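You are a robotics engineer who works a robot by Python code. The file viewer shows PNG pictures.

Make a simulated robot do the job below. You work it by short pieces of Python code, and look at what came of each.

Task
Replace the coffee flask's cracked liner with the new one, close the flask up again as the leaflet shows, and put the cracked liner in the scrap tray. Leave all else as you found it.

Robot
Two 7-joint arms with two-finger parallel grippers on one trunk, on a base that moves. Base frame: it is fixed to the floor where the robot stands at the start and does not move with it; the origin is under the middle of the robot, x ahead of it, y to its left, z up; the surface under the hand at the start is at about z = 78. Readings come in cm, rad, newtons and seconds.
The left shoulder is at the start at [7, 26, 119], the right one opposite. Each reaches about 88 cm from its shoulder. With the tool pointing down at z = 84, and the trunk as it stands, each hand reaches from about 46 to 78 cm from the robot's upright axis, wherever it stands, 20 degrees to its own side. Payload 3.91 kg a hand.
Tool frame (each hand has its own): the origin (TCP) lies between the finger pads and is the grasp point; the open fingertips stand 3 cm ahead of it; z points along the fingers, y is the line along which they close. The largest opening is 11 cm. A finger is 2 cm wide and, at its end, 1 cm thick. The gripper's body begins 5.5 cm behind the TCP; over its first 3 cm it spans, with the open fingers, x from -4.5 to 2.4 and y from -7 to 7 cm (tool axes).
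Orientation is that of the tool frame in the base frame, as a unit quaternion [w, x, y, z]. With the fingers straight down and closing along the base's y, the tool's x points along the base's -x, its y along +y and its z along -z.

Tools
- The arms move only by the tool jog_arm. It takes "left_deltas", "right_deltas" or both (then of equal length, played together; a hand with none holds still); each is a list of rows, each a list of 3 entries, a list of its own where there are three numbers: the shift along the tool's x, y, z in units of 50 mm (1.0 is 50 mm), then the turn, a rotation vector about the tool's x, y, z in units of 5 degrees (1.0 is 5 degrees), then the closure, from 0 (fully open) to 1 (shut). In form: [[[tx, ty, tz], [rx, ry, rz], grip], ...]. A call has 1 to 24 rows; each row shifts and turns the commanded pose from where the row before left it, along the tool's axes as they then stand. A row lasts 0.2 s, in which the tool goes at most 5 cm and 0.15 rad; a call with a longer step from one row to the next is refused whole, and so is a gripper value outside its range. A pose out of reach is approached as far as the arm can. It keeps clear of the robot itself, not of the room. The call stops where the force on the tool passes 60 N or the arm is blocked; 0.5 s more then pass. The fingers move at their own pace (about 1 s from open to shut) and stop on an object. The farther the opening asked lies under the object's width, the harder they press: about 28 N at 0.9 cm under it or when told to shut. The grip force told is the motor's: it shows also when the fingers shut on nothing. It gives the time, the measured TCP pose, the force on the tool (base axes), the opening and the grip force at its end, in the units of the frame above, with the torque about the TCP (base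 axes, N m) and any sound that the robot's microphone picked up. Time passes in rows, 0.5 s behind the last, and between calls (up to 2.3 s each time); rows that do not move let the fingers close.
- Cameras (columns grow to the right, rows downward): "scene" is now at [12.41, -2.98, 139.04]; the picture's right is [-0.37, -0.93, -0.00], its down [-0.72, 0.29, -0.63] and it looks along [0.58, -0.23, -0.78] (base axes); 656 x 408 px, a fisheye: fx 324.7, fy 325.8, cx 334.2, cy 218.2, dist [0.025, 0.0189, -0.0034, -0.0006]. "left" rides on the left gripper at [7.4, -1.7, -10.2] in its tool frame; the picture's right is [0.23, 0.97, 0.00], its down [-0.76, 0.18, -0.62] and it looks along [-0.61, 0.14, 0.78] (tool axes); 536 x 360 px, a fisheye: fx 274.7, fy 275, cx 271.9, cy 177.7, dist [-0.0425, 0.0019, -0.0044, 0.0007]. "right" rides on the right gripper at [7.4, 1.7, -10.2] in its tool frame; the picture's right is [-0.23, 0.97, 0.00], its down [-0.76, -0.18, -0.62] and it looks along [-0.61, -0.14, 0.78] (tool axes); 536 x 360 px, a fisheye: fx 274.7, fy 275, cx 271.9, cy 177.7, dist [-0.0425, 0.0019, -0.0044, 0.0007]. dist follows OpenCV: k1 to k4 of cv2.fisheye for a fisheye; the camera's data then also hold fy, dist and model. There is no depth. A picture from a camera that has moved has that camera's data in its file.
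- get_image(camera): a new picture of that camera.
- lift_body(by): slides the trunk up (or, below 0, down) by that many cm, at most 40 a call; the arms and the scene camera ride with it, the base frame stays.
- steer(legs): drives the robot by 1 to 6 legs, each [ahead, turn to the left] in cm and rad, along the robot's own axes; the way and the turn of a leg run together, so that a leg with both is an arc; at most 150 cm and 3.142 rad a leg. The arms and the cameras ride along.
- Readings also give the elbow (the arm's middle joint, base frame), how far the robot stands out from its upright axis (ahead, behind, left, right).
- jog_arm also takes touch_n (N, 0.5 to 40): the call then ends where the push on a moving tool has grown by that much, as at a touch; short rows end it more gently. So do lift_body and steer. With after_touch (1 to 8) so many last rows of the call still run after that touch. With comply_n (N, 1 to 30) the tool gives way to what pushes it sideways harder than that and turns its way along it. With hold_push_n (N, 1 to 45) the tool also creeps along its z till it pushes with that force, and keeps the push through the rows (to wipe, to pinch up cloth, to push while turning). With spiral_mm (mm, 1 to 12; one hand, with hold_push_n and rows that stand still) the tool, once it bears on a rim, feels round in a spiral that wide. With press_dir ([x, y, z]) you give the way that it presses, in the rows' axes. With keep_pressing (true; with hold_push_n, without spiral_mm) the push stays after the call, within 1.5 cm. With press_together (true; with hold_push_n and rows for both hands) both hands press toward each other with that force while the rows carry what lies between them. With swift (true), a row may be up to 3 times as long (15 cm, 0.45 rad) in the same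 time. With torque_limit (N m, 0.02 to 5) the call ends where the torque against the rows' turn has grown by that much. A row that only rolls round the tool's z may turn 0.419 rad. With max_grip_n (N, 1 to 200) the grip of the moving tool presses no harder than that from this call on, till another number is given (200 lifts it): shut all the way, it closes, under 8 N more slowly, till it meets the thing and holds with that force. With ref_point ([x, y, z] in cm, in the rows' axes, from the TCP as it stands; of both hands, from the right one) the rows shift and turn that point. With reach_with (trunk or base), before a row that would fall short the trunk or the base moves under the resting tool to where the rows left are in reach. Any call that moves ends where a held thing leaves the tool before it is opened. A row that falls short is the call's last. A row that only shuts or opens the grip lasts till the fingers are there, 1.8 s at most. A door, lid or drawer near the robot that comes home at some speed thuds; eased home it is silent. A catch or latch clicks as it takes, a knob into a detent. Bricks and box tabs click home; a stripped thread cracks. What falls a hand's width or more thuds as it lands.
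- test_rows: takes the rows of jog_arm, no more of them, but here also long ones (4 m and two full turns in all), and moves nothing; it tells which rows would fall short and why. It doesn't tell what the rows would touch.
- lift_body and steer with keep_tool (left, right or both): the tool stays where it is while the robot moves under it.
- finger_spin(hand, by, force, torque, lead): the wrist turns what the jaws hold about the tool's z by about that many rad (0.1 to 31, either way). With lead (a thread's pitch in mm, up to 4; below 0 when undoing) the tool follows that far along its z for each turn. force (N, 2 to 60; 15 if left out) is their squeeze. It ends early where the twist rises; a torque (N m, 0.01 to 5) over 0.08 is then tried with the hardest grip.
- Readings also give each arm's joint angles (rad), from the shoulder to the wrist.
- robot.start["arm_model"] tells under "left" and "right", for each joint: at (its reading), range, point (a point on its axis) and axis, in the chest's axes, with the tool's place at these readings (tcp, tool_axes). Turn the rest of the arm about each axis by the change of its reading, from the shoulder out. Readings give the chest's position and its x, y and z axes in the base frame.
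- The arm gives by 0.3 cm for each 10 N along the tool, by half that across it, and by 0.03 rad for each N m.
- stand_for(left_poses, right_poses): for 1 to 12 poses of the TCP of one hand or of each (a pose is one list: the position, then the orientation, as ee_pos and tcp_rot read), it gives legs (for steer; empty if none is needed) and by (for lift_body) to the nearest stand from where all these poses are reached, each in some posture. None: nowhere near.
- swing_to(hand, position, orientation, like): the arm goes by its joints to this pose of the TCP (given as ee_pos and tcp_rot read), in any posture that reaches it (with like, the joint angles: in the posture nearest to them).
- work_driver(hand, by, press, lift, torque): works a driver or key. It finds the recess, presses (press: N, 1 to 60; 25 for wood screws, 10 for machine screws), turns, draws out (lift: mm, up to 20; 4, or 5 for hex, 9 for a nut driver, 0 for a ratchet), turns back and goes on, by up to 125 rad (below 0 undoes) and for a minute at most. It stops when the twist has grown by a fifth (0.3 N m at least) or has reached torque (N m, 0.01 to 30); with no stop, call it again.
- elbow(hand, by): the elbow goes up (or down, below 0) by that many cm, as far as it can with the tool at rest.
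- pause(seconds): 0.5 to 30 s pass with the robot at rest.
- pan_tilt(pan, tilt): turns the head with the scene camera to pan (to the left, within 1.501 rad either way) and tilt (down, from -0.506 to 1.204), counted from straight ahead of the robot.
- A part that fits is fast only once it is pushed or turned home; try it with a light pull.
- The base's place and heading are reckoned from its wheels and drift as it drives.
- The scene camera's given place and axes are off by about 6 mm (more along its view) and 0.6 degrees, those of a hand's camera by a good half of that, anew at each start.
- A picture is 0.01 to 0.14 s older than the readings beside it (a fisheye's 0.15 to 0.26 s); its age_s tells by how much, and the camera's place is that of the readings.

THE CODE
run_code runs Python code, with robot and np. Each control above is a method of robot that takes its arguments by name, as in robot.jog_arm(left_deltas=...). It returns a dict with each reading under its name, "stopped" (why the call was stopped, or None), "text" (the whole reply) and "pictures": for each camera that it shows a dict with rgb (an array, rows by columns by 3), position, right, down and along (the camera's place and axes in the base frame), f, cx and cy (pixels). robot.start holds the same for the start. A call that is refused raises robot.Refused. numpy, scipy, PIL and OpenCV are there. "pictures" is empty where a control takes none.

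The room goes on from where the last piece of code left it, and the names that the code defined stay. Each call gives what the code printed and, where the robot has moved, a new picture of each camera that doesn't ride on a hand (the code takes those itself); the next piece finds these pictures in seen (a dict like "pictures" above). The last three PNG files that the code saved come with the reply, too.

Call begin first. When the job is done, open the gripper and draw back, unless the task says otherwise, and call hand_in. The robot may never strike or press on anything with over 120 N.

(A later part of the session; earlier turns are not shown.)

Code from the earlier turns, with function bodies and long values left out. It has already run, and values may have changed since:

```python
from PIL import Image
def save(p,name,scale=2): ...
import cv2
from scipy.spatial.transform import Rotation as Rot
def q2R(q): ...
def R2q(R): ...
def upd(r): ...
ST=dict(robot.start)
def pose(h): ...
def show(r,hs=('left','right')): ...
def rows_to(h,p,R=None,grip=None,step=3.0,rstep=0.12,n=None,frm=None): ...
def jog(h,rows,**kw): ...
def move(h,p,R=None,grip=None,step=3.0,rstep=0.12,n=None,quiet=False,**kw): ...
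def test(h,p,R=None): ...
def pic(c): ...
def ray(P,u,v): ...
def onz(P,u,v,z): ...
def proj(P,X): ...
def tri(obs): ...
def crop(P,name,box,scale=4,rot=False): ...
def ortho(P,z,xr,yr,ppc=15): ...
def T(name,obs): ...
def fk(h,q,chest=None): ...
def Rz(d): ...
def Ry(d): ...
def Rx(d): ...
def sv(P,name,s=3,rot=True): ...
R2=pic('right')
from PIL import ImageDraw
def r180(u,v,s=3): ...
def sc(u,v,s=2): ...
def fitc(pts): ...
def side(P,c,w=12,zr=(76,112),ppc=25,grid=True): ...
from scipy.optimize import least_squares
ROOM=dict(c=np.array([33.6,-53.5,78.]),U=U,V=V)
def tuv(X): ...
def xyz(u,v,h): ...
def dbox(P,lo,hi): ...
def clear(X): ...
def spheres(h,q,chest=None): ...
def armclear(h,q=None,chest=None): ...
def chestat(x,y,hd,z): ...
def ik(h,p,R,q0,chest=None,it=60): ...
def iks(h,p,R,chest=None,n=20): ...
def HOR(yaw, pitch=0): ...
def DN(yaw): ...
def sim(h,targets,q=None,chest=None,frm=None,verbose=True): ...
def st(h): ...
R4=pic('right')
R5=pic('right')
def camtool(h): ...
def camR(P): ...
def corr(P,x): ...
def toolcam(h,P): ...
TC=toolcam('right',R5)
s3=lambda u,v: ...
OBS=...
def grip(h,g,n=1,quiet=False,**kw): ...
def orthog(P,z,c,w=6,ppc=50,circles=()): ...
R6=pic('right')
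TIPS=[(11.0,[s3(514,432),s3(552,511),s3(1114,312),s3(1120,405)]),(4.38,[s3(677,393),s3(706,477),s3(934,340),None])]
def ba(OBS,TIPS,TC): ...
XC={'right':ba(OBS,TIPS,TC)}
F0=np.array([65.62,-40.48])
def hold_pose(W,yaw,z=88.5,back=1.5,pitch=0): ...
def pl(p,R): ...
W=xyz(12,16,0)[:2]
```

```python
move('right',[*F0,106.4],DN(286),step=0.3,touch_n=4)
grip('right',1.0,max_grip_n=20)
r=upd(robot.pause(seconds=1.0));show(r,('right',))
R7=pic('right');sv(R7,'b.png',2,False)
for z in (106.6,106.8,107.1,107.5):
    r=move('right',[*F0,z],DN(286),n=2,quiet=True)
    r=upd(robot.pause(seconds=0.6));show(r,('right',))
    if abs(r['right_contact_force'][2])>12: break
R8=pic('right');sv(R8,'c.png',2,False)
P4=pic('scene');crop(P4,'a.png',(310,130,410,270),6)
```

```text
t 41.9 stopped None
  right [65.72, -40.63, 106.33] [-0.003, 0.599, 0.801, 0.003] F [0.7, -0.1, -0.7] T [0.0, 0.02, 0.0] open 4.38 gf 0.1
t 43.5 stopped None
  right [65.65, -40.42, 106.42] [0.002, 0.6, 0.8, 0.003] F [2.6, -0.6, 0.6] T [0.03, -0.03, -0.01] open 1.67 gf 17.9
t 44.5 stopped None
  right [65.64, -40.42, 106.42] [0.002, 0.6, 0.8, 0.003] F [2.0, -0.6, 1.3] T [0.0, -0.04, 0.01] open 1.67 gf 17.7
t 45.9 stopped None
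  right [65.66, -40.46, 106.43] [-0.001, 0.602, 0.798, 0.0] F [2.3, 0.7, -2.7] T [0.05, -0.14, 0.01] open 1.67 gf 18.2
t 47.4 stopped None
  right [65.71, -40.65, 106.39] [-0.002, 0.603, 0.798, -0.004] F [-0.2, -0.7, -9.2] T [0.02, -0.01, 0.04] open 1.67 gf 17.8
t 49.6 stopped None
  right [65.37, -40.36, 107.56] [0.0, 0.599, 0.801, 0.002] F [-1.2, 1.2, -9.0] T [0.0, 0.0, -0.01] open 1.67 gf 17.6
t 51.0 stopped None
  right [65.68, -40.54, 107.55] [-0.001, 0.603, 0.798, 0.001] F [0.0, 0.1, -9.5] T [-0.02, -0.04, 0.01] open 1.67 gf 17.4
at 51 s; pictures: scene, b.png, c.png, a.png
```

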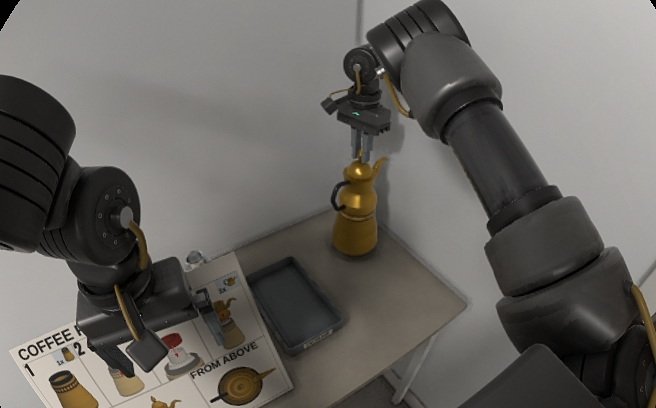

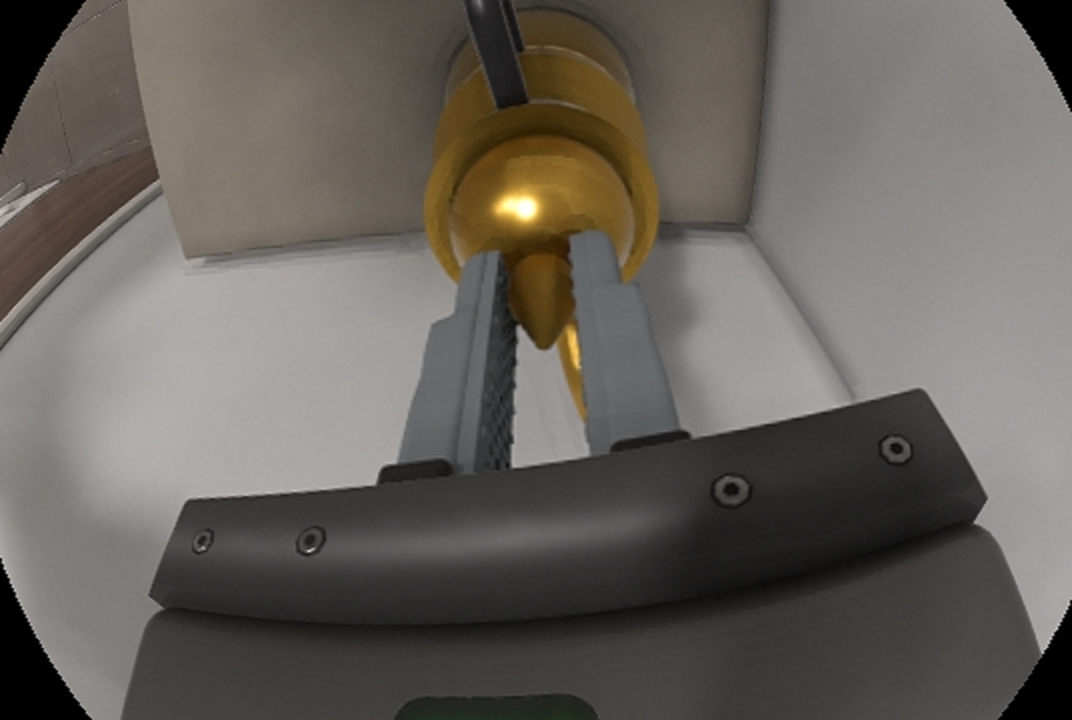

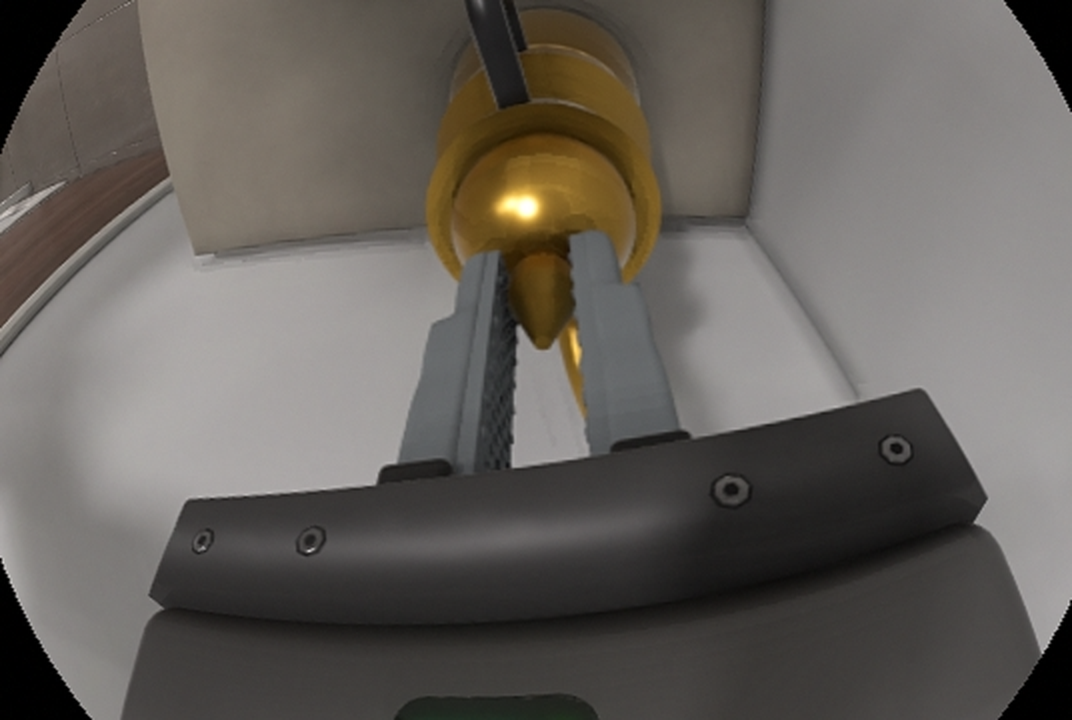

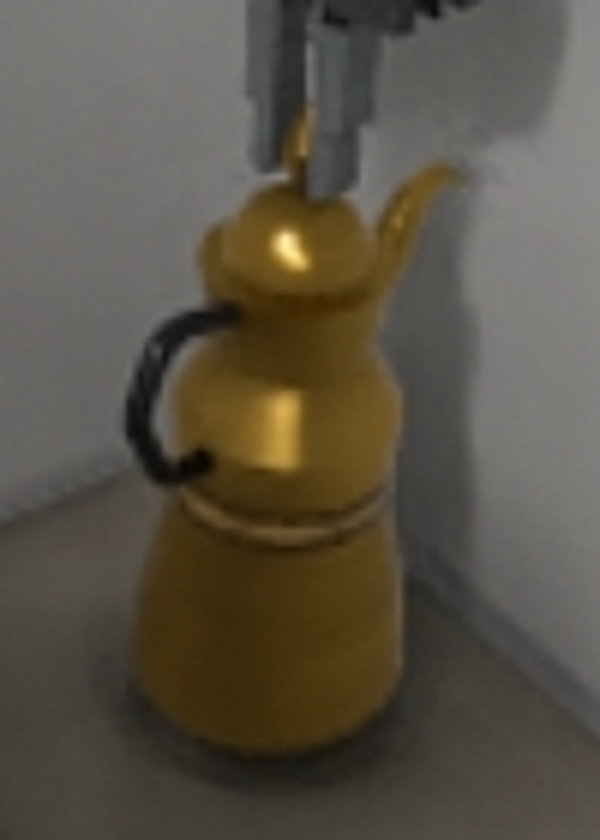

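```python
CMD={}
def setcmd(h): CMD[h]=pose(h)
def mv(h,p=None,R=None,grip=None,step=3.0,rstep=0.12,n=None,quiet=False,hold=0,**kw):
    p0,R0=CMD[h]
    if p is None:p=p0
    if R is None:R=R0
    rows=rows_to(h,p,R,grip,step,rstep,n,frm=(p0,R0))
    rows+=[[[0,0,0],[0,0,0],rows[-1][2]]]*hold
    r=jog(h,rows,**kw)
    short=[l for l in r['text'].split('\n') if 'out of reach' in l]
    if r['stopped'] or short or any(k in kw for k in('comply_n','hold_push_n')): setcmd(h)
    else: CMD[h]=(np.array(p,float),R)
    if not quiet: show(r,(h,))
    if short: print(short)
    return r
def rest(s=1.0,hs=('left','right')):
    r=upd(robot.pause(seconds=s));show(r,hs);return r
setcmd('left');setcmd('right')
W=xyz(9.5,17,0)[:2];print(W)
sim('right',[([63,-36,107.7],DN(286)),([*W,107.7],DN(286))])
grip('right',1.0,max_grip_n=200)
mv('right',[63.5,-37,107.8],step=0.5);st('right')
mv('right',[54,-36.5,107.8],step=0.7);st('right')
R9=pic('right');sv(R9,'c.png',2,False)
```

```text
[ 41.46 -35.94]
[ 63.  -36.  107.7] True [ 2.11 -0.11  2.26  1.18  1.2   0.73 -1.3 ] {'rwall': 6.4, 'bwall': 7.9, 'table': 26.6, 'leaf': 24.6} elbow [ 40.51 -24.44 136.63]
[ 41.46 -35.94 107.7 ] True [ 2.34 -0.4   2.04  2.21  1.04  0.48 -2.05] {'rwall': 9.1, 'bwall': 12.0, 'table': 26.7, 'leaf': 21.6} elbow [ 33.98 -14.   142.63]
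t 51.8 stopped None
  right [65.65, -40.54, 107.54] [0.0, 0.603, 0.797, 0.001] F [-0.7, -0.6, -9.3] T [-0.02, 0.02, -0.01] open 1.65 gf 28.2
t 54.1 stopped None
  right [63.39, -37.01, 107.83] [0.001, 0.603, 0.797, 0.002] F [0.1, -0.1, -8.5] T [-0.02, 0.03, -0.03] open 1.65 gf 27.8
  q [2.112, -0.077, 2.271, 1.15, 1.196, 0.747, -1.3] elbow [40.85, -25.55, 136.36] {'rwall': 7.8, 'bwall': 8.8, 'table': 26.7, 'leaf': 25.5} []
t 57.5 stopped None
  right [54.05, -36.47, 107.85] [0.001, 0.603, 0.797, 0.002] F [0.3, -0.3, -9.3] T [-0.03, 0.05, 0.02] open 1.65 gf 28.0
  q [2.183, -0.29, 2.073, 1.682, 1.199, 0.543, -1.621] elbow [38.21, -17.53, 138.85] {'rwall': 9.2, 'bwall': 18.0, 'table': 26.8, 'leaf': 22.3} []
at 57 s; pictures: scene, c.png
```

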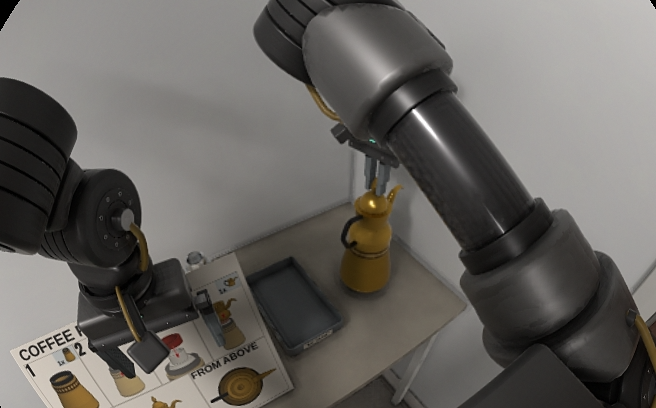

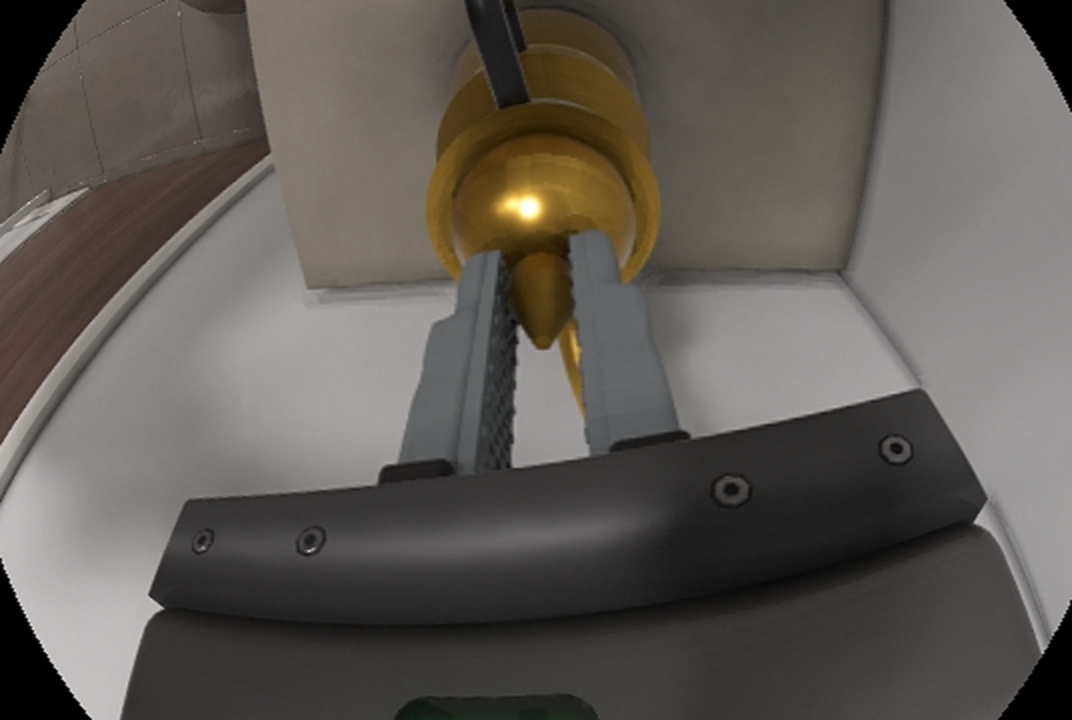

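```python
mv('left',[36,3,112],DN(-85));st('left')
r=upd(robot.pan_tilt(pan=0.15,tilt=0.7))
P5=pic('scene')
p,R=pose('left')
def planeview(P,o,ex,ey,xr,yr,ppc=30):
    xs=np.arange(xr[0],xr[1],1/ppc);ys=np.arange(yr[0],yr[1],1/ppc)
    Y,X=np.meshgrid(ys,xs,indexing='ij')
    uv=proj(P,o+X.ravel()[:,None]*ex+Y.ravel()[:,None]*ey).astype(np.float32)
    im=Image.fromarray(cv2.remap(P['rgb'],uv[:,0].reshape(X.shape),uv[:,1].reshape(X.shape),cv2.INTER_CUBIC));dr=ImageDraw.Draw(im)
    for i in range(int(xr[0]),int(xr[1])+1):
        for j in range(int(yr[0]),int(yr[1])+1):
            x=(i-xr[0])*ppc;y=(j-yr[0])*ppc;dr.ellipse([x-1,y-1,x+1,y+1],fill=(255,0,0) if i%5==0 or j%5==0 else (0,0,255))
    return np.array(im)
Image.fromarray(planeview(P5,p+R.apply([0,-1.7,0]),R.apply([1,0,0]),R.apply([0,0,1]),(-12,15),(-28,6))).save('a.png')
for stand in ((8,-12,-0.6),(4,-12,-0.6),(4,-8,-0.7),(8,-8,-0.8),(0,-10,-0.6)):
  ch=chestat(*stand,119)
  print('STAND',stand,'Rsh',fk('right',ST['right_joint angles'],ch)[2][1],'Lsh',fk('left',ST['left_joint angles'],ch)[2][1])
  for yaw in (5,-10):
    pp,RR=hold_pose(W,yaw);RR=RR*Rz(180)
    s=[x for x in iks('right',pp,RR,ch,20) if x[1]['rwall']>3]
    s.sort(key=lambda x:-x[2])
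    for q,c,mg in s[:1]: print('  ',yaw,q,c,round(mg,2),fk('right',q,ch)[2][3])
  for nm,pp in (('W',[*W,98]),('Whi',[*W,114]),('F0',[*F0,107]),('park',[66,-34,86]),('new',[62.5,0,94]),('tray',[55,-18,95])):
    s=[x for x in iks('left',pp,DN(286),ch,12) if min(x[1].values())>1 and fk('left',x[0],ch)[2][3][2]>110]
    s.sort(key=lambda x:-x[2])
    for q,c,mg in s[:1]: print('  ',nm,q,c,round(mg,2),fk('left',q,ch)[2][3])
```

```text
t 59.0 stopped None
  left [35.44, 4.49, 110.56] [0.0, 0.234, 0.972, -0.001] F [0.1, 0.4, 0.5] T [-0.04, 0.05, -0.01] open 11.0 gf 0.0
['left hand out of reach, approached as far as the arm can: row 5 (row 5: joint 7 at its end (1 is at the shoulder); short by 0.2 cm and 0.087 rad)']
  q [2.637, 0.017, -2.171, 2.204, -0.508, 0.578, -3.011] elbow [27.07, 24.05, 151.23] {'rwall': 50.6, 'bwall': 33.4, 'table': 29.6, 'leaf': 9.5} ['left hand out of reach, approached as far as the arm can: row 5 (row 5: joint 7 at its end (1 is at the shoulder); short by 0.2 cm and 0.087 rad)']
STAND (8, -12, -0.6) Rsh [ -0.92 -37.4  119.01] Lsh [ 28.46   5.54 119.  ]
   5 [-0.08  0.37 -0.87  2.19  0.24 -0.31  0.1 ] {'rwall': 4.6, 'bwall': 36.7, 'table': 1.3, 'leaf': 20.1} 0.33 [ -8.14 -46.37  82.83]
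   -10 [-0.01  0.28 -1.19  2.16  0.82 -0.29 -0.17] {'rwall': 6.4, 'bwall': 35.3, 'table': 0.7, 'leaf': 19.0} 0.35 [ -4.62 -44.16  81.83]
   W [ 1.98 -0.04 -1.87  1.92 -1.14  0.27  2.84] {'rwall': 11.0, 'bwall': 15.7, 'table': 17.0, 'leaf': 15.1} 0.16 [ 54.8  -17.92 133.04]
   Whi [ 2.36  0.   -1.84  1.83 -1.08  0.69  2.78] {'rwall': 11.0, 'bwall': 20.7, 'table': 33.0, 'leaf': 17.1} 0.22 [ 49.24 -12.18 145.38]
   F0 [ 1.97 -0.06 -2.05  0.86 -1.47  0.63  1.74] {'rwall': 4.1, 'bwall': 6.8, 'table': 26.0, 'leaf': 14.9} 0.0 [ 54.63 -18.46 132.42]
   park [ 1.65  0.19 -2.02  1.26 -1.18  0.2   1.97] {'rwall': 10.5, 'bwall': 5.8, 'table': 5.0, 'leaf': 8.0} 0.29 [ 62.12 -11.93 120.68]
   new [-0.79  2.2   0.46  2.27 -0.98  0.07  1.98] {'rwall': 44.7, 'bwall': 5.9, 'table': 13.0, 'leaf': 6.1} 0.24 [ 60.6   19.69 133.45]
STAND (4, -12, -0.6) Rsh [ -4.92 -37.4  119.01] Lsh [ 24.46   5.54 119.  ]
   5 [-0.19  0.07 -0.49  2.1  -0.21 -0.33  0.04] {'rwall': 9.8, 'bwall': 36.7, 'table': 1.3, 'leaf': 20.1} 0.41 [ -9.05 -35.89  81.3 ]
   -10 [ 0.09  0.23 -1.21  2.06  0.84 -0.34 -0.12] {'rwall': 5.8, 'bwall': 35.3, 'table': 0.7, 'leaf': 19.0} 0.45 [ -4.28 -44.68  81.75]
   W [ 2.23 -0.12 -2.29  1.9  -0.64  0.4   2.85] {'rwall': 11.0, 'bwall': 24.4, 'table': 17.0, 'leaf': 19.9} 0.15 [ 46.01 -17.48 140.15]
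   Whi [ 2.45  0.   -2.05  1.79 -0.9   0.75  2.72] {'rwall': 11.0, 'bwall': 25.8, 'table': 33.0, 'leaf': 20.4} 0.29 [ 43.96 -10.89 147.13]
   F0 [ 2.   -0.15 -2.43  0.74 -1.24  0.96  1.73] {'rwall': 4.1, 'bwall': 6.8, 'table': 26.0, 'leaf': 17.1} 0.13 [ 48.9  -20.32 132.25]
   park [ 1.71  0.14 -2.24  1.12 -1.02  0.39  1.93] {'rwall': 10.5, 'bwall': 5.8, 'table': 5.0, 'leaf': 9.0} 0.33 [ 57.19 -13.43 122.18]
   new [-0.74  2.32  0.26  2.13 -0.78  0.16  1.89] {'rwall': 44.7, 'bwall': 5.9, 'table': 13.0, 'leaf': 6.1} 0.24 [ 56.32  16.61 136.45]
STAND (4, -8, -0.7) Rsh [ -7.41 -32.38 119.01] Lsh [ 26.11   7.41 119.  ]
   5 [-0.03  0.16 -0.57  2.03 -0.22 -0.31  0.19] {'rwall': 9.8, 'bwall': 36.7, 'table': 1.3, 'leaf': 20.1} 0.49 [ -9.06 -36.53  81.31]
   -10 [ 0.05  0.19 -0.99  2.03  0.5  -0.35 -0.02] {'rwall': 10.7, 'bwall': 35.3, 'table': 0.7, 'leaf': 19.0} 0.49 [ -7.71 -38.38  81.52]
   W [ 1.92  0.07 -1.86  1.8  -1.23  0.28  2.71] {'rwall': 11.0, 'bwall': 17.0, 'table': 17.0, 'leaf': 14.9} 0.23 [ 53.34 -16.17 130.99]
   Whi [ 2.21  0.08 -1.75  1.68 -1.37  0.62  2.58] {'rwall': 11.0, 'bwall': 20.4, 'table': 33.0, 'leaf': 18.4} 0.09 [ 49.56 -12.57 141.18]
   F0 [ 1.92 -0.16 -2.5   0.51 -1.4   1.02  1.57] {'rwall': 4.1, 'bwall': 6.8, 'table': 26.0, 'leaf': 15.6} 0.06 [ 48.2  -21.64 129.46]
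   park [ 1.47  0.24 -1.61  0.9  -1.47 -0.04  1.64] {'rwall': 10.5, 'bwall': 5.8, 'table': 5.0, 'leaf': 3.8} 0.0 [ 58.54 -11.97 115.28]
   new [-0.76  2.16  0.41  2.17 -0.98  0.11  1.95] {'rwall': 44.7, 'bwall': 5.9, 'table': 13.0, 'leaf': 6.1} 0.34 [ 59.11  19.78 133.13]
STAND (8, -8, -0.8) Rsh [ -5.79 -31.12 119.01] Lsh [ 31.54   5.12 119.  ]
   5 [-0.02  0.22 -0.67  2.06 -0.21 -0.3   0.23] {'rwall': 9.8, 'bwall': 36.7, 'table': 1.3, 'leaf': 20.1} 0.45 [ -9.17 -36.92  81.64]
   -10 [-0.28 -0.11 -0.48  2.07 -0.19 -0.33 -0.16] {'rwall': 10.7, 'bwall': 35.3, 'table': 0.7, 'leaf': 19.0} 0.29 [ -7.19 -21.79  82.23]
   W [ 2.02  0.08 -1.97  1.98 -1.07  0.27  2.95] {'rwall': 11.0, 'bwall': 14.7, 'table': 17.0, 'leaf': 13.9} 0.05 [ 55.97 -19.53 134.37]
   Whi [ 2.52  0.06 -2.14  1.91 -0.77  0.74  2.96] {'rwall': 11.0, 'bwall': 22.3, 'table': 33.0, 'leaf': 14.7} 0.04 [ 47.57 -11.93 148.89]
   F0 [ 2.07 -0.4   2.25  1.11  1.36  0.61 -2.68] {'rwall': 4.1, 'bwall': 6.8, 'table': 26.0, 'leaf': 14.7} 0.0 [ 45.04 -26.81 134.47]
   park [ 1.83  0.3  -2.42  1.47 -0.83  0.32  2.26] {'rwall': 10.5, 'bwall': 5.8, 'table': 5.0, 'leaf': 10.4} 0.15 [ 63.37 -14.22 126.33]
   new [2.18 0.08 2.23 2.38 0.67 0.   1.97] {'rwall': 30.2, 'bwall': 5.9, 'table': 13.0, 'leaf': 6.1} 0.13 [ 57.62 -14.01 138.87]
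STAND (0, -10, -0.6) Rsh [ -8.92 -35.4  119.01] Lsh [ 20.46   7.54 119.  ]
   5 [-0.07  0.05 -0.48  2.   -0.22 -0.33  0.09] {'rwall': 9.8, 'bwall': 36.7, 'table': 1.3, 'leaf': 20.1} 0.45 [ -8.98 -35.95  81.05]
   -10 [ 0.3   0.25 -1.33  1.96  0.93 -0.41  0.04] {'rwall': 3.2, 'bwall': 35.3, 'table': 0.7, 'leaf': 19.0} 0.54 [ -2.77 -47.22  83.46]
   W [ 1.78  0.06 -1.67  1.65 -1.46  0.2   2.47] {'rwall': 11.0, 'bwall': 19.5, 'table': 17.0, 'leaf': 13.3} 0.0 [ 50.69 -14.19 126.41]
   Whi [ 2.17  0.04 -1.74  1.54 -1.45  0.6   2.37] {'rwall': 11.0, 'bwall': 24.3, 'table': 33.0, 'leaf': 21.9} 0.02 [ 45.59 -11.71 139.96]
   F0 [ 1.61 -0.13  0.21  0.12 -0.92 -1.83  0.36] {'rwall': 4.1, 'bwall': 6.8, 'table': 26.0, 'leaf': 12.0} 0.09 [ 48.86 -17.26 123.45]
   park [ 1.5  -0.08 -1.95  0.28 -1.39  0.34  1.28] {'rwall': 10.5, 'bwall': 5.8, 'table': 5.0, 'leaf': 7.3} 0.08 [ 47.94 -18.38 115.21]
   new [ 2.12 -0.04  2.35  1.97  0.7   0.26  2.2 ] {'rwall': 34.3, 'bwall': 5.9, 'table': 13.0, 'leaf': 6.1} 0.22 [ 48.48 -10.83 136.86]
at 61 s; pictures: scene, a.png
```

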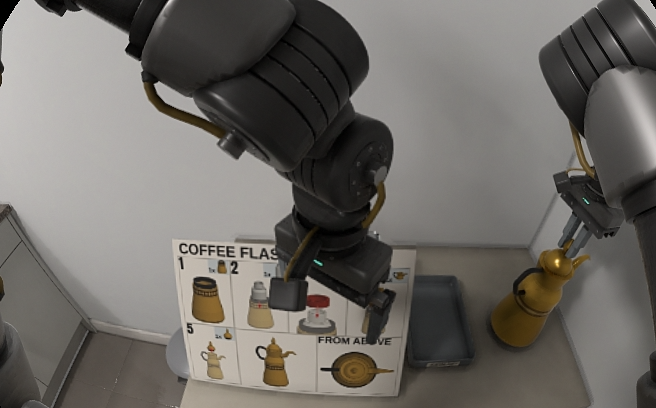

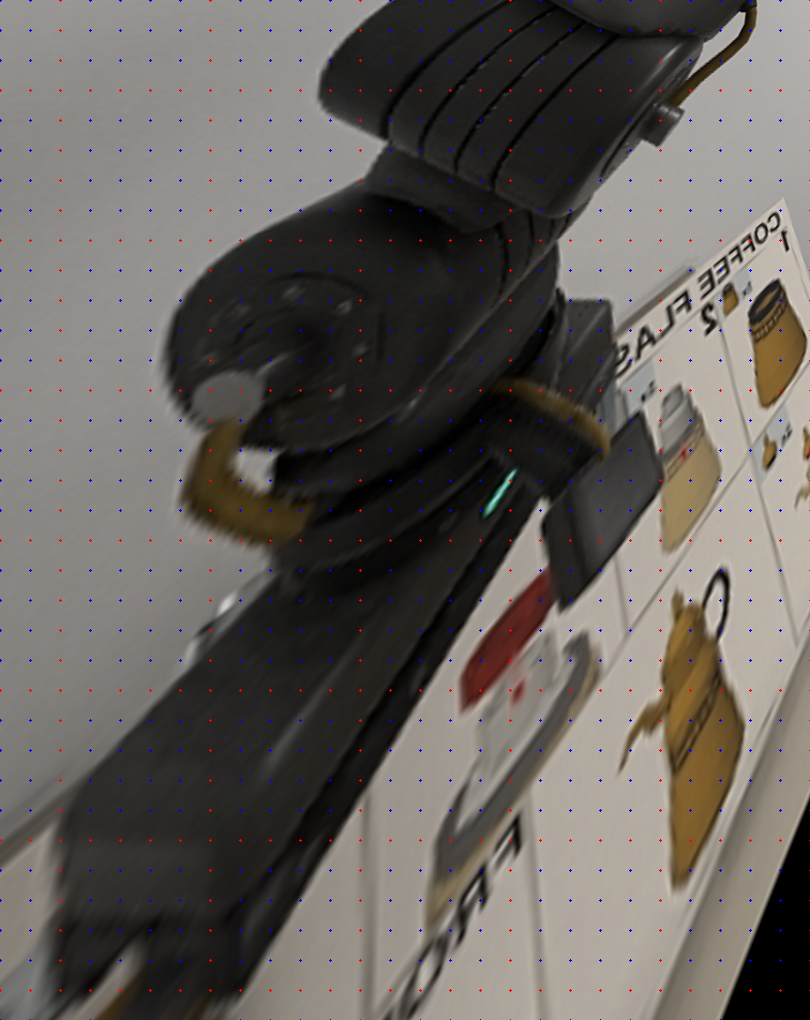

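```python
mv('left',[37,3,113],DN(95));st('left')
P5=pic('scene');p,R=pose('left')
Image.fromarray(planeview(P5,p+R.apply([0,-1.7,0]),R.apply([1,0,0]),R.apply([0,0,1]),(-12,15),(-28,6))).save('a.png')
r=upd(robot.pan_tilt(pan=-0.6,tilt=0.9))
W=xyz(9.2,17,0)[:2]
mv('right',[*W,107.8],step=0.7);st('right')
R9=pic('right');sv(R9,'c.png',2,False)
```

```text
t 65.2 stopped None
  left [36.95, 2.92, 113.22] [-0.004, 0.736, -0.677, 0.0] F [0.2, 0.2, 0.1] T [0.0, -0.02, -0.01] open 11.0 gf 0.0
  q [2.587, 0.045, -2.053, 2.1, -0.682, 0.674, -0.941] elbow [28.32, 24.98, 150.63] {'rwall': 46.0, 'bwall': 31.3, 'table': 32.1, 'leaf': 7.9} []
t 72.0 stopped None
  right [41.18, -35.87, 107.74] [0.001, 0.603, 0.797, 0.002] F [0.0, 0.2, -9.2] T [-0.03, 0.04, 0.0] open 1.65 gf 27.5
  q [2.505, -0.286, 2.318, 2.229, 0.731, 0.48, -2.082] elbow [30.57, -17.56, 147.46] {'rwall': 10.9, 'bwall': 30.8, 'table': 26.8, 'leaf': 23.5} []
at 72 s; pictures: scene, a.png, c.png
```

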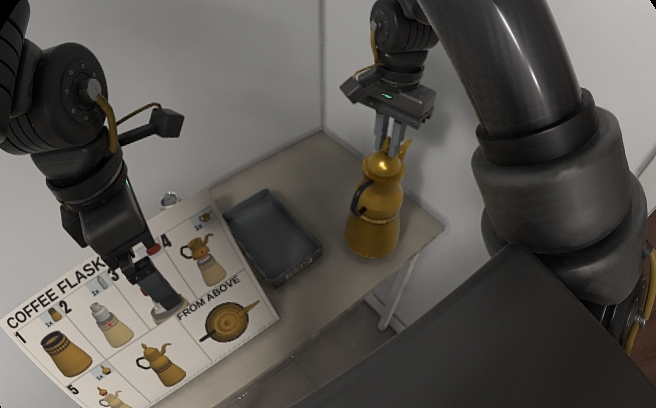

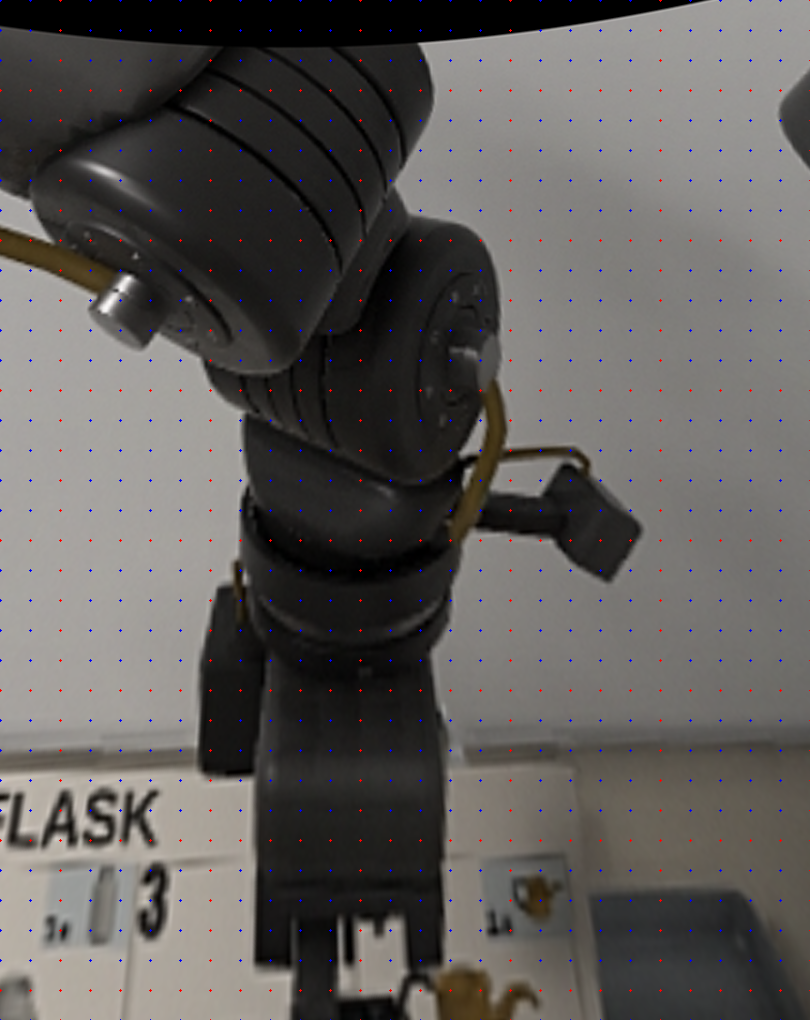

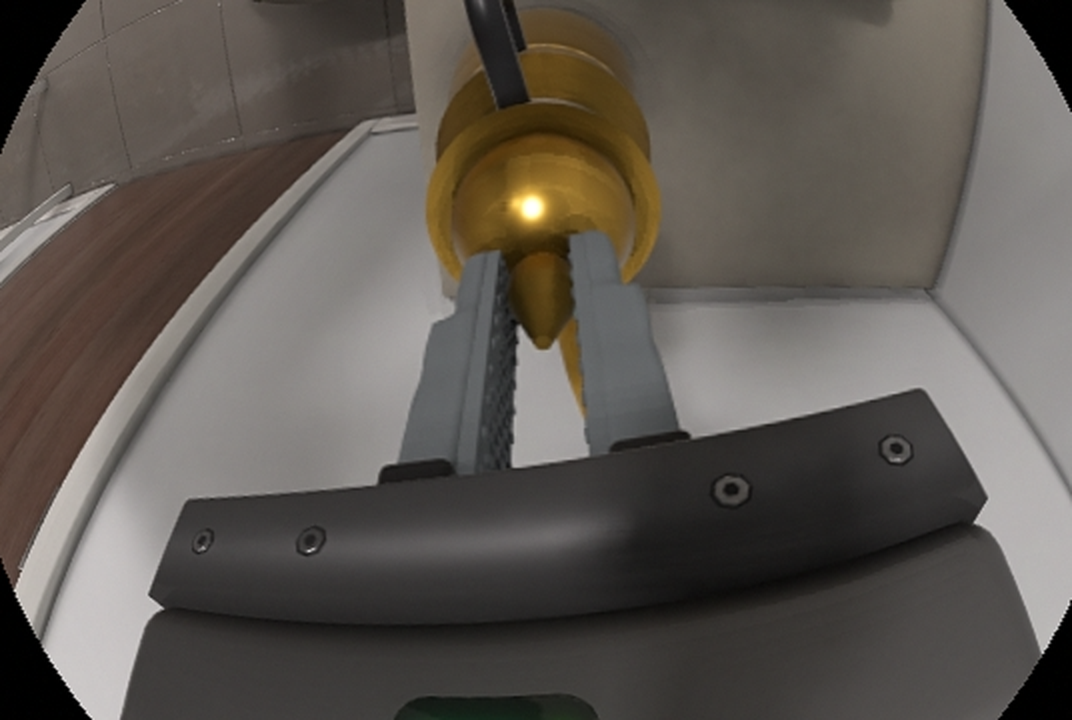

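```python
mv('right',[*W,106.7],step=0.4)
mv('right',[*W,106.35],step=0.1,touch_n=7)
r=rest(0.8,('right',))
```

```text
t 72.8 stopped None
  right [41.21, -36.03, 106.65] [0.001, 0.603, 0.797, 0.002] F [-0.7, -0.5, -9.3] T [0.06, 0.02, 0.01] open 1.65 gf 28.0
t 73.8 stopped None
  right [41.23, -35.96, 106.46] [0.002, 0.603, 0.797, 0.001] F [0.9, 0.4, -4.9] T [0.07, 0.03, 0.02] open 1.65 gf 28.2
t 74.6 stopped None
  right [41.22, -35.93, 106.46] [0.002, 0.602, 0.798, 0.001] F [0.9, 0.0, -5.3] T [-0.01, 0.03, 0.03] open 1.65 gf 28.0
at 75 s; pictures: scene
```

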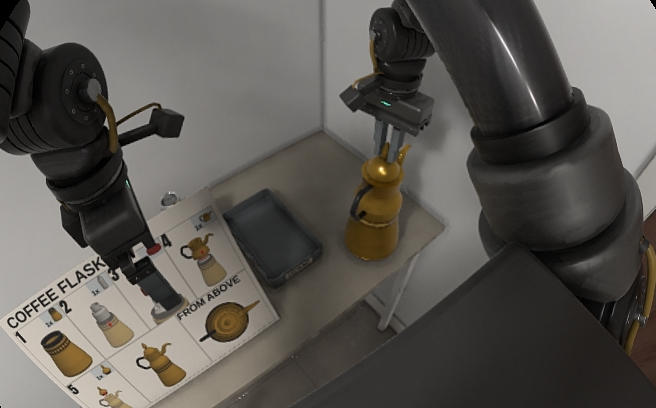

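```python
mv('right',[*W,106.18],n=2,hold=3)
grip('right',0.6)
mv('right',[*W,113],step=1.5);st('right')
R10=pic('right');sv(R10,'c.png',2,False)
Image.fromarray(orthog(corr(R10,XC['right']),99.8,W,5,45,(3.85,))).save('a.png');print(W)
```

```text
t 75.7 stopped None
  right [41.32, -35.92, 106.5] [0.002, 0.602, 0.798, 0.001] F [1.8, 0.0, 2.2] T [-0.08, 0.02, 0.04] open 1.65 gf 28.1
t 77.4 stopped None
  right [41.2, -35.97, 106.55] [0.001, 0.603, 0.798, 0.002] F [-0.4, 0.3, 0.4] T [0.01, 0.03, 0.0] open 4.34 gf 0.1
t 79.5 stopped None
  right [41.26, -35.97, 112.92] [0.0, 0.603, 0.798, 0.001] F [-0.4, -0.3, -0.4] T [-0.01, -0.01, 0.01] open 4.34 gf 0.1
  q [2.628, -0.288, 2.323, 2.171, 0.723, 0.642, -2.051] elbow [27.05, -17.54, 150.06] {'rwall': 11.1, 'bwall': 30.7, 'table': 31.9, 'leaf': 25.9} []
[ 41.17 -35.97]
at 80 s; pictures: scene, c.png, a.png
```

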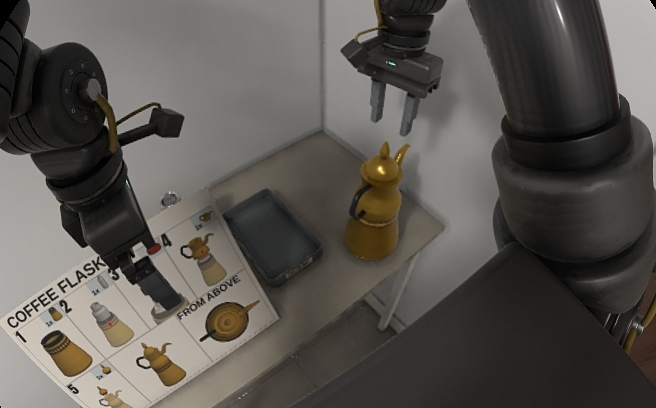

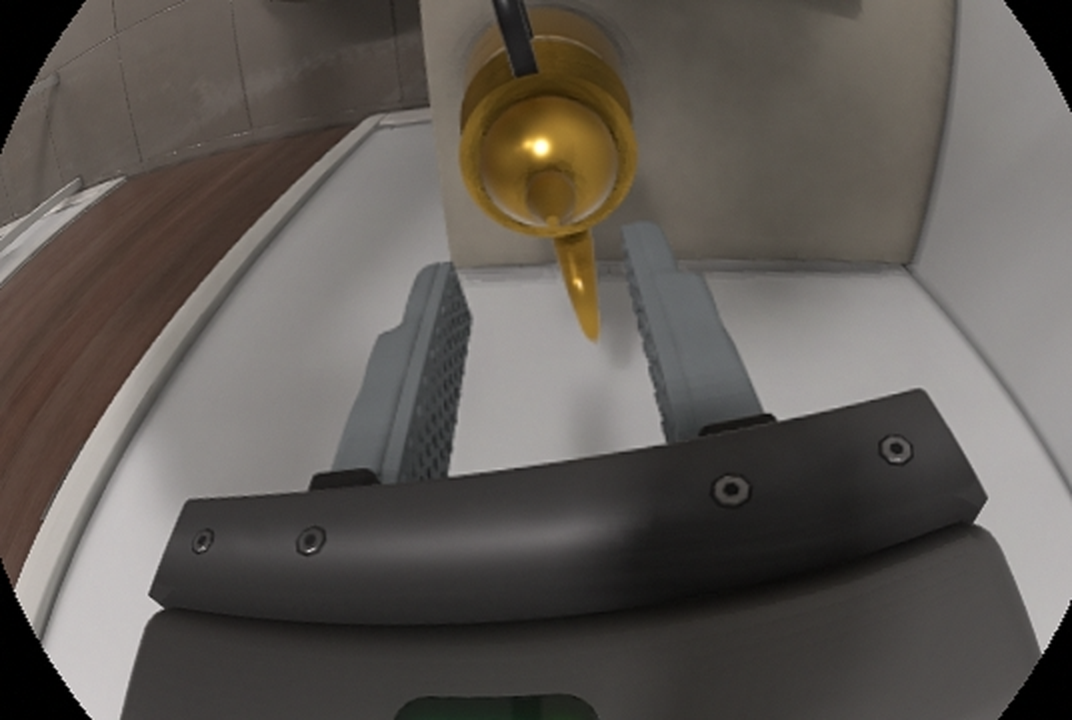

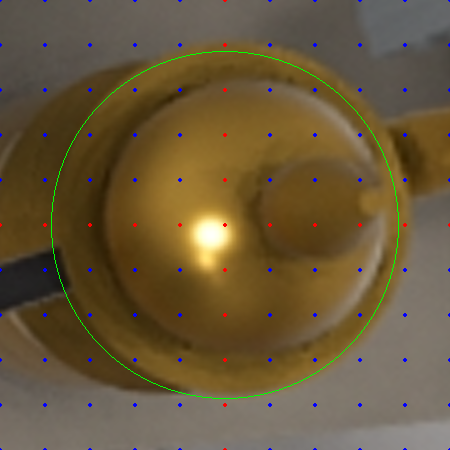

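```python
Wold=np.array([41.35,-36.25])
mv('left',[38,14,116],DN(95));st('left')
mv('right',[40,-24,115],DN(200),grip=0);st('right')
def drive(legs,**kw):
    r=upd(robot.steer(legs=legs,**kw));setcmd('left');setcmd('right')
    print(r['stopped'],r['robot x, y, heading'],r['stands out'],r['left_ee_pos'],r['right_ee_pos']);return r
r=drive([[-12,0]])
r=drive([[0,-0.55],[-22,0]])
r=upd(robot.pan_tilt(pan=0,tilt=0.7))
```

```text
t 81.5 stopped None
  left [37.75, 14.12, 116.19] [-0.004, 0.736, -0.677, 0.0] F [0.0, 0.1, -0.3] T [0.02, 0.02, 0.0] open 11.0 gf 0.0
  q [2.621, 0.342, -2.077, 2.211, -0.888, 0.721, -1.19] elbow [26.41, 36.04, 149.87] {'rwall': 57.0, 'bwall': 29.1, 'table': 35.2, 'leaf': 9.3} []
t 83.1 stopped None
  right [40.67, -30.77, 113.84] [0.002, 0.827, 0.562, -0.001] F [0.0, 0.6, 1.0] T [0.01, 0.0, -0.01] open 10.94 gf 0.0
["right hand out of reach, approached as far as the arm can: row 6 (row 6: the arm would meet the robot's body; short by 0.4 cm and 0.035 rad)"]
  q [2.77, -0.309, 2.566, 2.22, 0.579, 0.663, -1.29] elbow [22.77, -16.12, 152.4] {'rwall': 16.3, 'bwall': 30.7, 'table': 32.8, 'leaf': 23.4} ["right hand out of reach, approached as far as the arm can: row 6 (row 6: the arm would meet the robot's body; short by 0.4 cm and 0.035 rad)"]
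None [-11.96, 0.21, -0.001] [47.6, 28.4, 43.7, 35.5] [25.84, 14.13, 116.2] [28.87, -30.83, 113.79]
None [-31.14, 11.27, -0.543] [47.4, 28.4, 43.7, 35.6] [8.65, 4.11, 116.34] [-12.26, -35.83, 113.86]
at 90 s; pictures: scene
```

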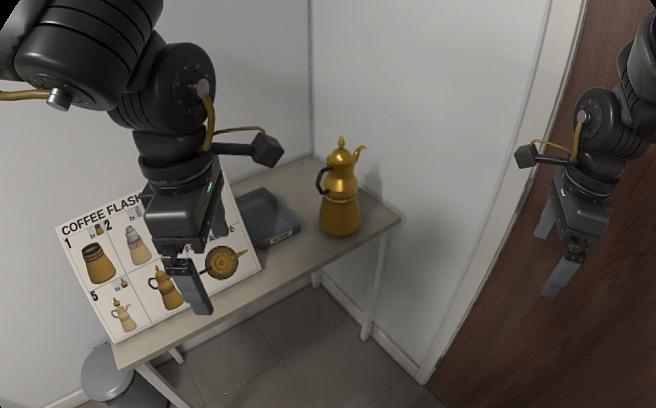

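```python
r=drive([[0,0.95]])
def HD(yaw,pitch=0): return HOR(yaw,pitch)*Rz(180)   # camera underneath
chF=chestat(4,-11,-0.6,119)
pp=np.array([Wold[0]-11.5,Wold[1],89.5]);RR=HD(0)
qF,ok=ik('right',pp,RR,[-0.3,0.1,-0.6,2.3,0,-0.3,0],chF);print(qF,ok,armclear('right',qF,chF),fk('right',qF,chF)[2][3])
q=sim('right',[([Wold[0]-1.5,Wold[1],88.5],RR)],qF,chF)
pt,Rt,_,_=fk('right',qF);Rt=Rot.from_matrix(Rt);print('target now',pt,pose('right')[0])
q0=np.array(ST['right_joint angles'])
for t in np.linspace(0,1,11):
    q=q0+(qF-q0)*t;a=fk('right',q);print(round(t,1),a[0],a[2][3],armclear('right',q))
```

```text
None [-30.98, 11.62, 0.386] [47.5, 28.4, 43.6, 35.6] [-1.12, 38.75, 116.16] [18.4, -1.72, 113.85]
[-0.41  0.26 -0.54  2.33 -0.   -0.27 -0.01] True {'rwall': 11.2, 'bwall': 46.4, 'table': 10.0, 'leaf': 22.1} [-19.8  -36.16  84.08]
[ 39.85 -36.25  88.5 ] True [-0.18  0.1  -0.57  2.1  -0.02 -0.33 -0.01] {'rwall': 10.2, 'bwall': 36.4, 'table': 1.3, 'leaf': 20.4} elbow [ -9.42 -35.73  81.32]
target now [ 4.46 19.13 89.54] [ 18.4   -1.72 113.85]
0.0 [ 18.33  -1.73 113.73] [ -3.73   5.04 152.2 ] {'rwall': 41.4, 'bwall': 50.3, 'table': 33.1, 'leaf': 24.4}
0.1 [ 18.93 -14.1  107.3 ] [  6.14   6.06 146.55] {'rwall': 36.3, 'bwall': 48.9, 'table': 26.9, 'leaf': 23.5}
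0.2 [ 15.39 -27.   105.29] [ 13.84   6.4  138.2 ] {'rwall': 22.7, 'bwall': 50.5, 'table': 28.2, 'leaf': 24.6}
0.3 [ 10.57 -37.46 109.65] [ 18.75   5.87 128.03] {'rwall': 12.5, 'bwall': 49.2, 'table': 32.0, 'leaf': 30.2}
0.4 [  8.16 -42.47 119.29] [ 20.53   4.37 117.  ] {'rwall': 9.1, 'bwall': 47.6, 'table': 32.2, 'leaf': 23.0}
0.5 [ 10.67 -40.14 130.03] [ 19.1    1.87 106.07] {'rwall': 13.5, 'bwall': 49.3, 'table': 22.0, 'leaf': 19.3}
0.6 [ 17.64 -30.59 136.28] [14.59 -1.6  96.21] {'rwall': 19.9, 'bwall': 50.2, 'table': 15.4, 'leaf': 19.0}
0.7 [ 25.36 -16.12 133.7 ] [ 7.38 -5.96 88.32] {'rwall': 32.1, 'bwall': 45.2, 'table': 16.3, 'leaf': 22.3}
0.8 [ 28.26  -0.57 121.76] [ -1.93 -11.04  83.25] {'rwall': 39.1, 'bwall': 45.0, 'table': 21.0, 'leaf': 17.8}
0.9 [ 21.65  12.07 104.56] [-12.44 -16.59  81.72] {'rwall': 34.6, 'bwall': 48.3, 'table': 15.5, 'leaf': 19.4}
1.0 [ 4.46 19.13 89.54] [-22.99 -22.23  84.11] {'rwall': 30.0, 'bwall': 62.9, 'table': 18.7, 'leaf': 24.3}
at 93 s; pictures: scene
```

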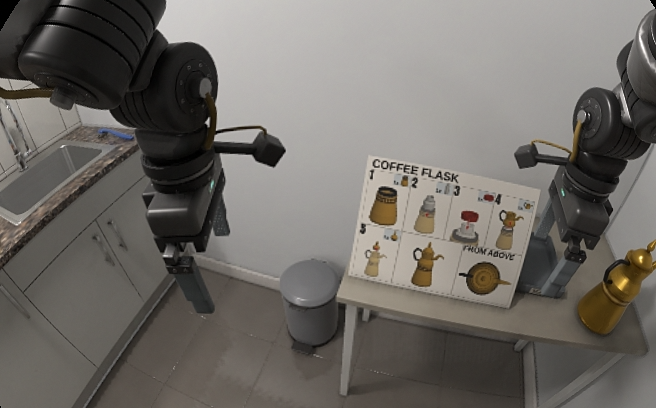

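```python
def swing(h,p,R,like=None):
    kw={} if like is None else dict(like=list(map(float,like)))
    r=upd(robot.swing_to(hand=h,position=list(map(float,p)),orientation=list(map(float,R2q(R))),**kw));setcmd(h);show(r,(h,));st(h);return r
try:
    r=swing('right',pt,Rt,qF)
except robot.Refused as e: print('refused',e)
```

```text
refused it found no way there; nothing moved
at 93 s; pictures: scene
```

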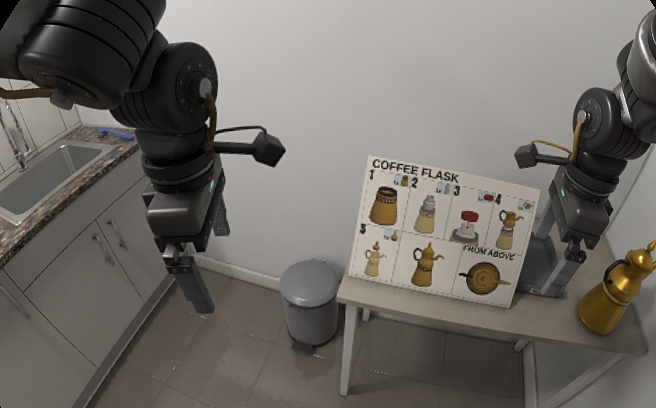

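```python
r=drive([[0,0.2]])
for t in (0.2,0.4,0.6,0.8,1.0):
    q=q0+(qF-q0)*t;a=fk('right',q);print(t,armclear('right',q))
    try: r=swing('right',a[0],Rot.from_matrix(a[1]),q)
    except robot.Refused as e: print('refused',e);break
    if r['stopped'] or np.abs(np.array(ST['right_joint angles'])-q).max()>0.6: break
```

```text
None [-30.85, 11.73, 0.579] [47.5, 28.4, 43.6, 35.6] [-6.98, 44.0, 116.05] [19.99, 8.11, 113.8]
0.2 {'rwall': 32.4, 'bwall': 44.6, 'table': 25.7, 'leaf': 18.1}
t 96.7 stopped None
  right [21.94, -17.24, 105.26] [0.195, 0.855, 0.438, -0.198] F [0.2, 0.1, -0.3] T [0.0, -0.01, 0.0] open 10.94 gf 0.2
  q [2.105, -0.202, 1.906, 2.244, 0.504, 0.473, -1.03] elbow [14.3, 16.0, 137.32] {'rwall': 32.4, 'bwall': 44.6, 'table': 25.7, 'leaf': 18.1} []
0.4 {'rwall': 17.2, 'bwall': 46.3, 'table': 32.0, 'leaf': 21.8}
t 98.5 stopped None
  right [17.93, -33.86, 119.3] [0.576, 0.737, 0.16, -0.315] F [0.0, 0.2, 0.1] T [0.02, 0.02, -0.03] open 10.94 gf 0.0
  q [1.618, -0.101, 1.466, 2.267, 0.168, 0.286, -0.782] elbow [20.41, 14.96, 121.22] {'rwall': 17.2, 'bwall': 46.6, 'table': 36.4, 'leaf': 24.2} []
0.6 {'rwall': 28.8, 'bwall': 42.8, 'table': 14.1, 'leaf': 16.8}
refused it found no way there; nothing moved
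at 98 s; pictures: scene
```

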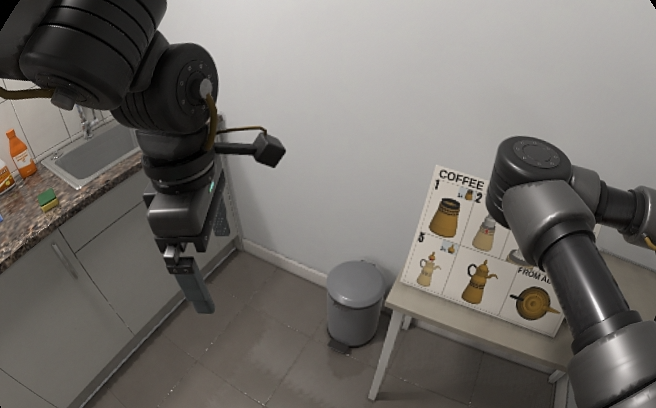

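```python
def swing_path(h,qF,fr=(0.35,0.2,0.12),maxit=12,mc=6):
    for it in range(maxit):
        qc=np.array(ST[h+'_joint angles']);d=np.abs(qF-qc).max()
        if d<0.15: return True
        done=False
        for stp in (0.7,0.45,0.3,0.15):
            q=qc+(qF-qc)*min(1,stp/d);a=fk(h,q)
            if min(armclear(h,q).values())<mc: print('too near',armclear(h,q));return False
            try:
                r=swing(h,a[0],Rot.from_matrix(a[1]),q);done=True;break
            except robot.Refused as e: print('refused',stp,e)
        if not done or r['stopped']: return False
        if np.abs(np.array(ST[h+'_joint angles'])-q).max()>0.8: print('other posture');return False
        if stp>=d: return True
print(swing_path('right',qF))
```

```text
t 100.5 stopped None
  right [24.08, -20.74, 137.78] [0.913, 0.324, 0.092, -0.229] F [0.3, -0.4, -0.2] T [-0.02, -0.02, -0.04] open 10.94 gf 0.0
  q [1.552, -0.227, 1.634, 2.285, -0.923, 0.086, -0.539] elbow [17.51, 18.9, 118.19] {'rwall': 28.4, 'bwall': 43.4, 'table': 33.8, 'leaf': 25.0} []
other posture
False
at 100 s; pictures: scene
```

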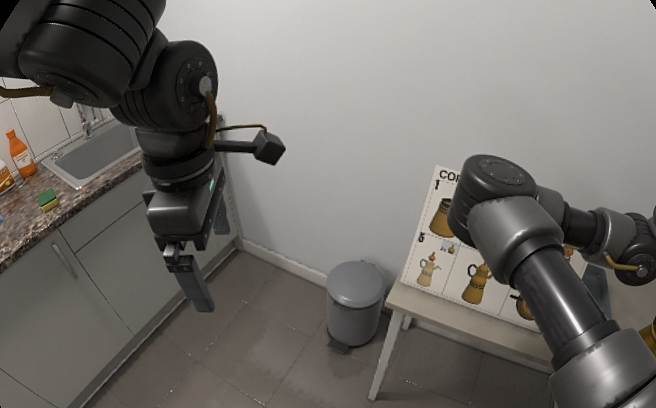

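```python
r=upd(robot.elbow(hand='right',by=-20));setcmd('right');print(r['text']);st('right')
```

```text
time_s: 102.2
left_ee_pos: [-6.98, 44.03, 116.05]
left_tcp_rot: [-0.003, 0.899, -0.438, 0.0]
left_contact_force: [-0.4, 0.1, -0.7]
left_torque: [0.02, -0.02, 0.01]
left_opening: 11.0
left_grasp_force: 0.1
left_joint angles: [2.618, 0.342, -2.075, 2.21, -0.89, 0.719, -1.19]
left_elbow: [-28.53, 56.25, 149.88]
right_ee_pos: [24.0, -20.76, 138.03]
right_tcp_rot: [0.913, 0.324, 0.092, -0.23]
right_contact_force: [-0.5, 0.4, -0.1]
right_torque: [0.01, -0.03, 0.01]
right_opening: 10.94
right_grasp_force: 0.1
right_joint angles: [0.955, -0.003, 0.815, 2.288, 0.047, 0.087, -0.522]
right_elbow: [17.2, 9.74, 98.67]
trunk travel left (down, up): [-70.1, 23.9]
robot x, y, heading: [-30.85, 11.73, 0.579]
stands out: [46.6, 28.4, 43.6, 61.5]
chest position: [-30.78, 11.6, 119.03]
chest axes: [[0.8348, 0.5505, -0.0002], [-0.5505, 0.8348, 0.0], [0.0002, 0.0001, 1.0]]
head pan, tilt: [0.002, 0.7]
  q [0.955, -0.003, 0.815, 2.288, 0.047, 0.087, -0.522] elbow [17.2, 9.74, 98.67] {'rwall': 28.5, 'bwall': 43.3, 'table': 15.7, 'leaf': 16.8} []
at 102 s; pictures: scene
```

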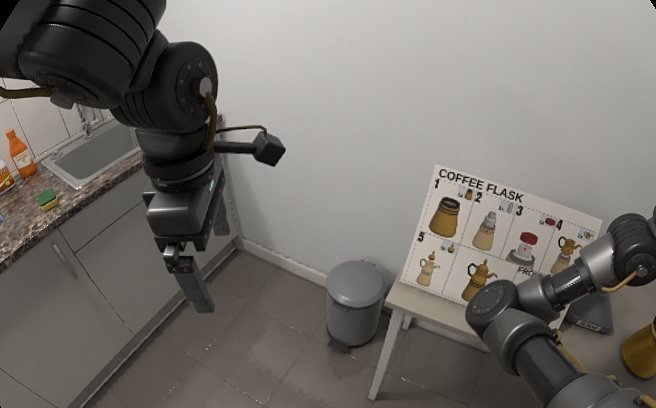

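```python
print(swing_path('right',qF))
```

```text
t 104.2 stopped None
  right [29.25, 11.9, 122.97] [0.943, -0.143, 0.295, 0.065] F [0.2, -0.9, -0.2] T [-0.03, 0.06, 0.0] open 10.94 gf 0.1
  q [0.255, 0.127, 0.12, 2.311, 0.019, -0.101, -0.26] elbow [2.64, -3.86, 83.43] {'rwall': 44.7, 'bwall': 42.8, 'table': 18.1, 'leaf': 15.9} []
t 106.1 stopped None
  right [2.35, 25.96, 89.52] [0.586, -0.396, 0.587, 0.394] F [-0.1, -0.1, -1.0] T [0.02, 0.0, 0.0] open 10.94 gf 0.0
  q [-0.408, 0.264, -0.55, 2.328, 0.003, -0.279, -0.007] elbow [-16.22, -20.02, 84.12] {'rwall': 31.6, 'bwall': 63.9, 'table': 19.5, 'leaf': 25.1} []
True
at 106 s; pictures: scene
```

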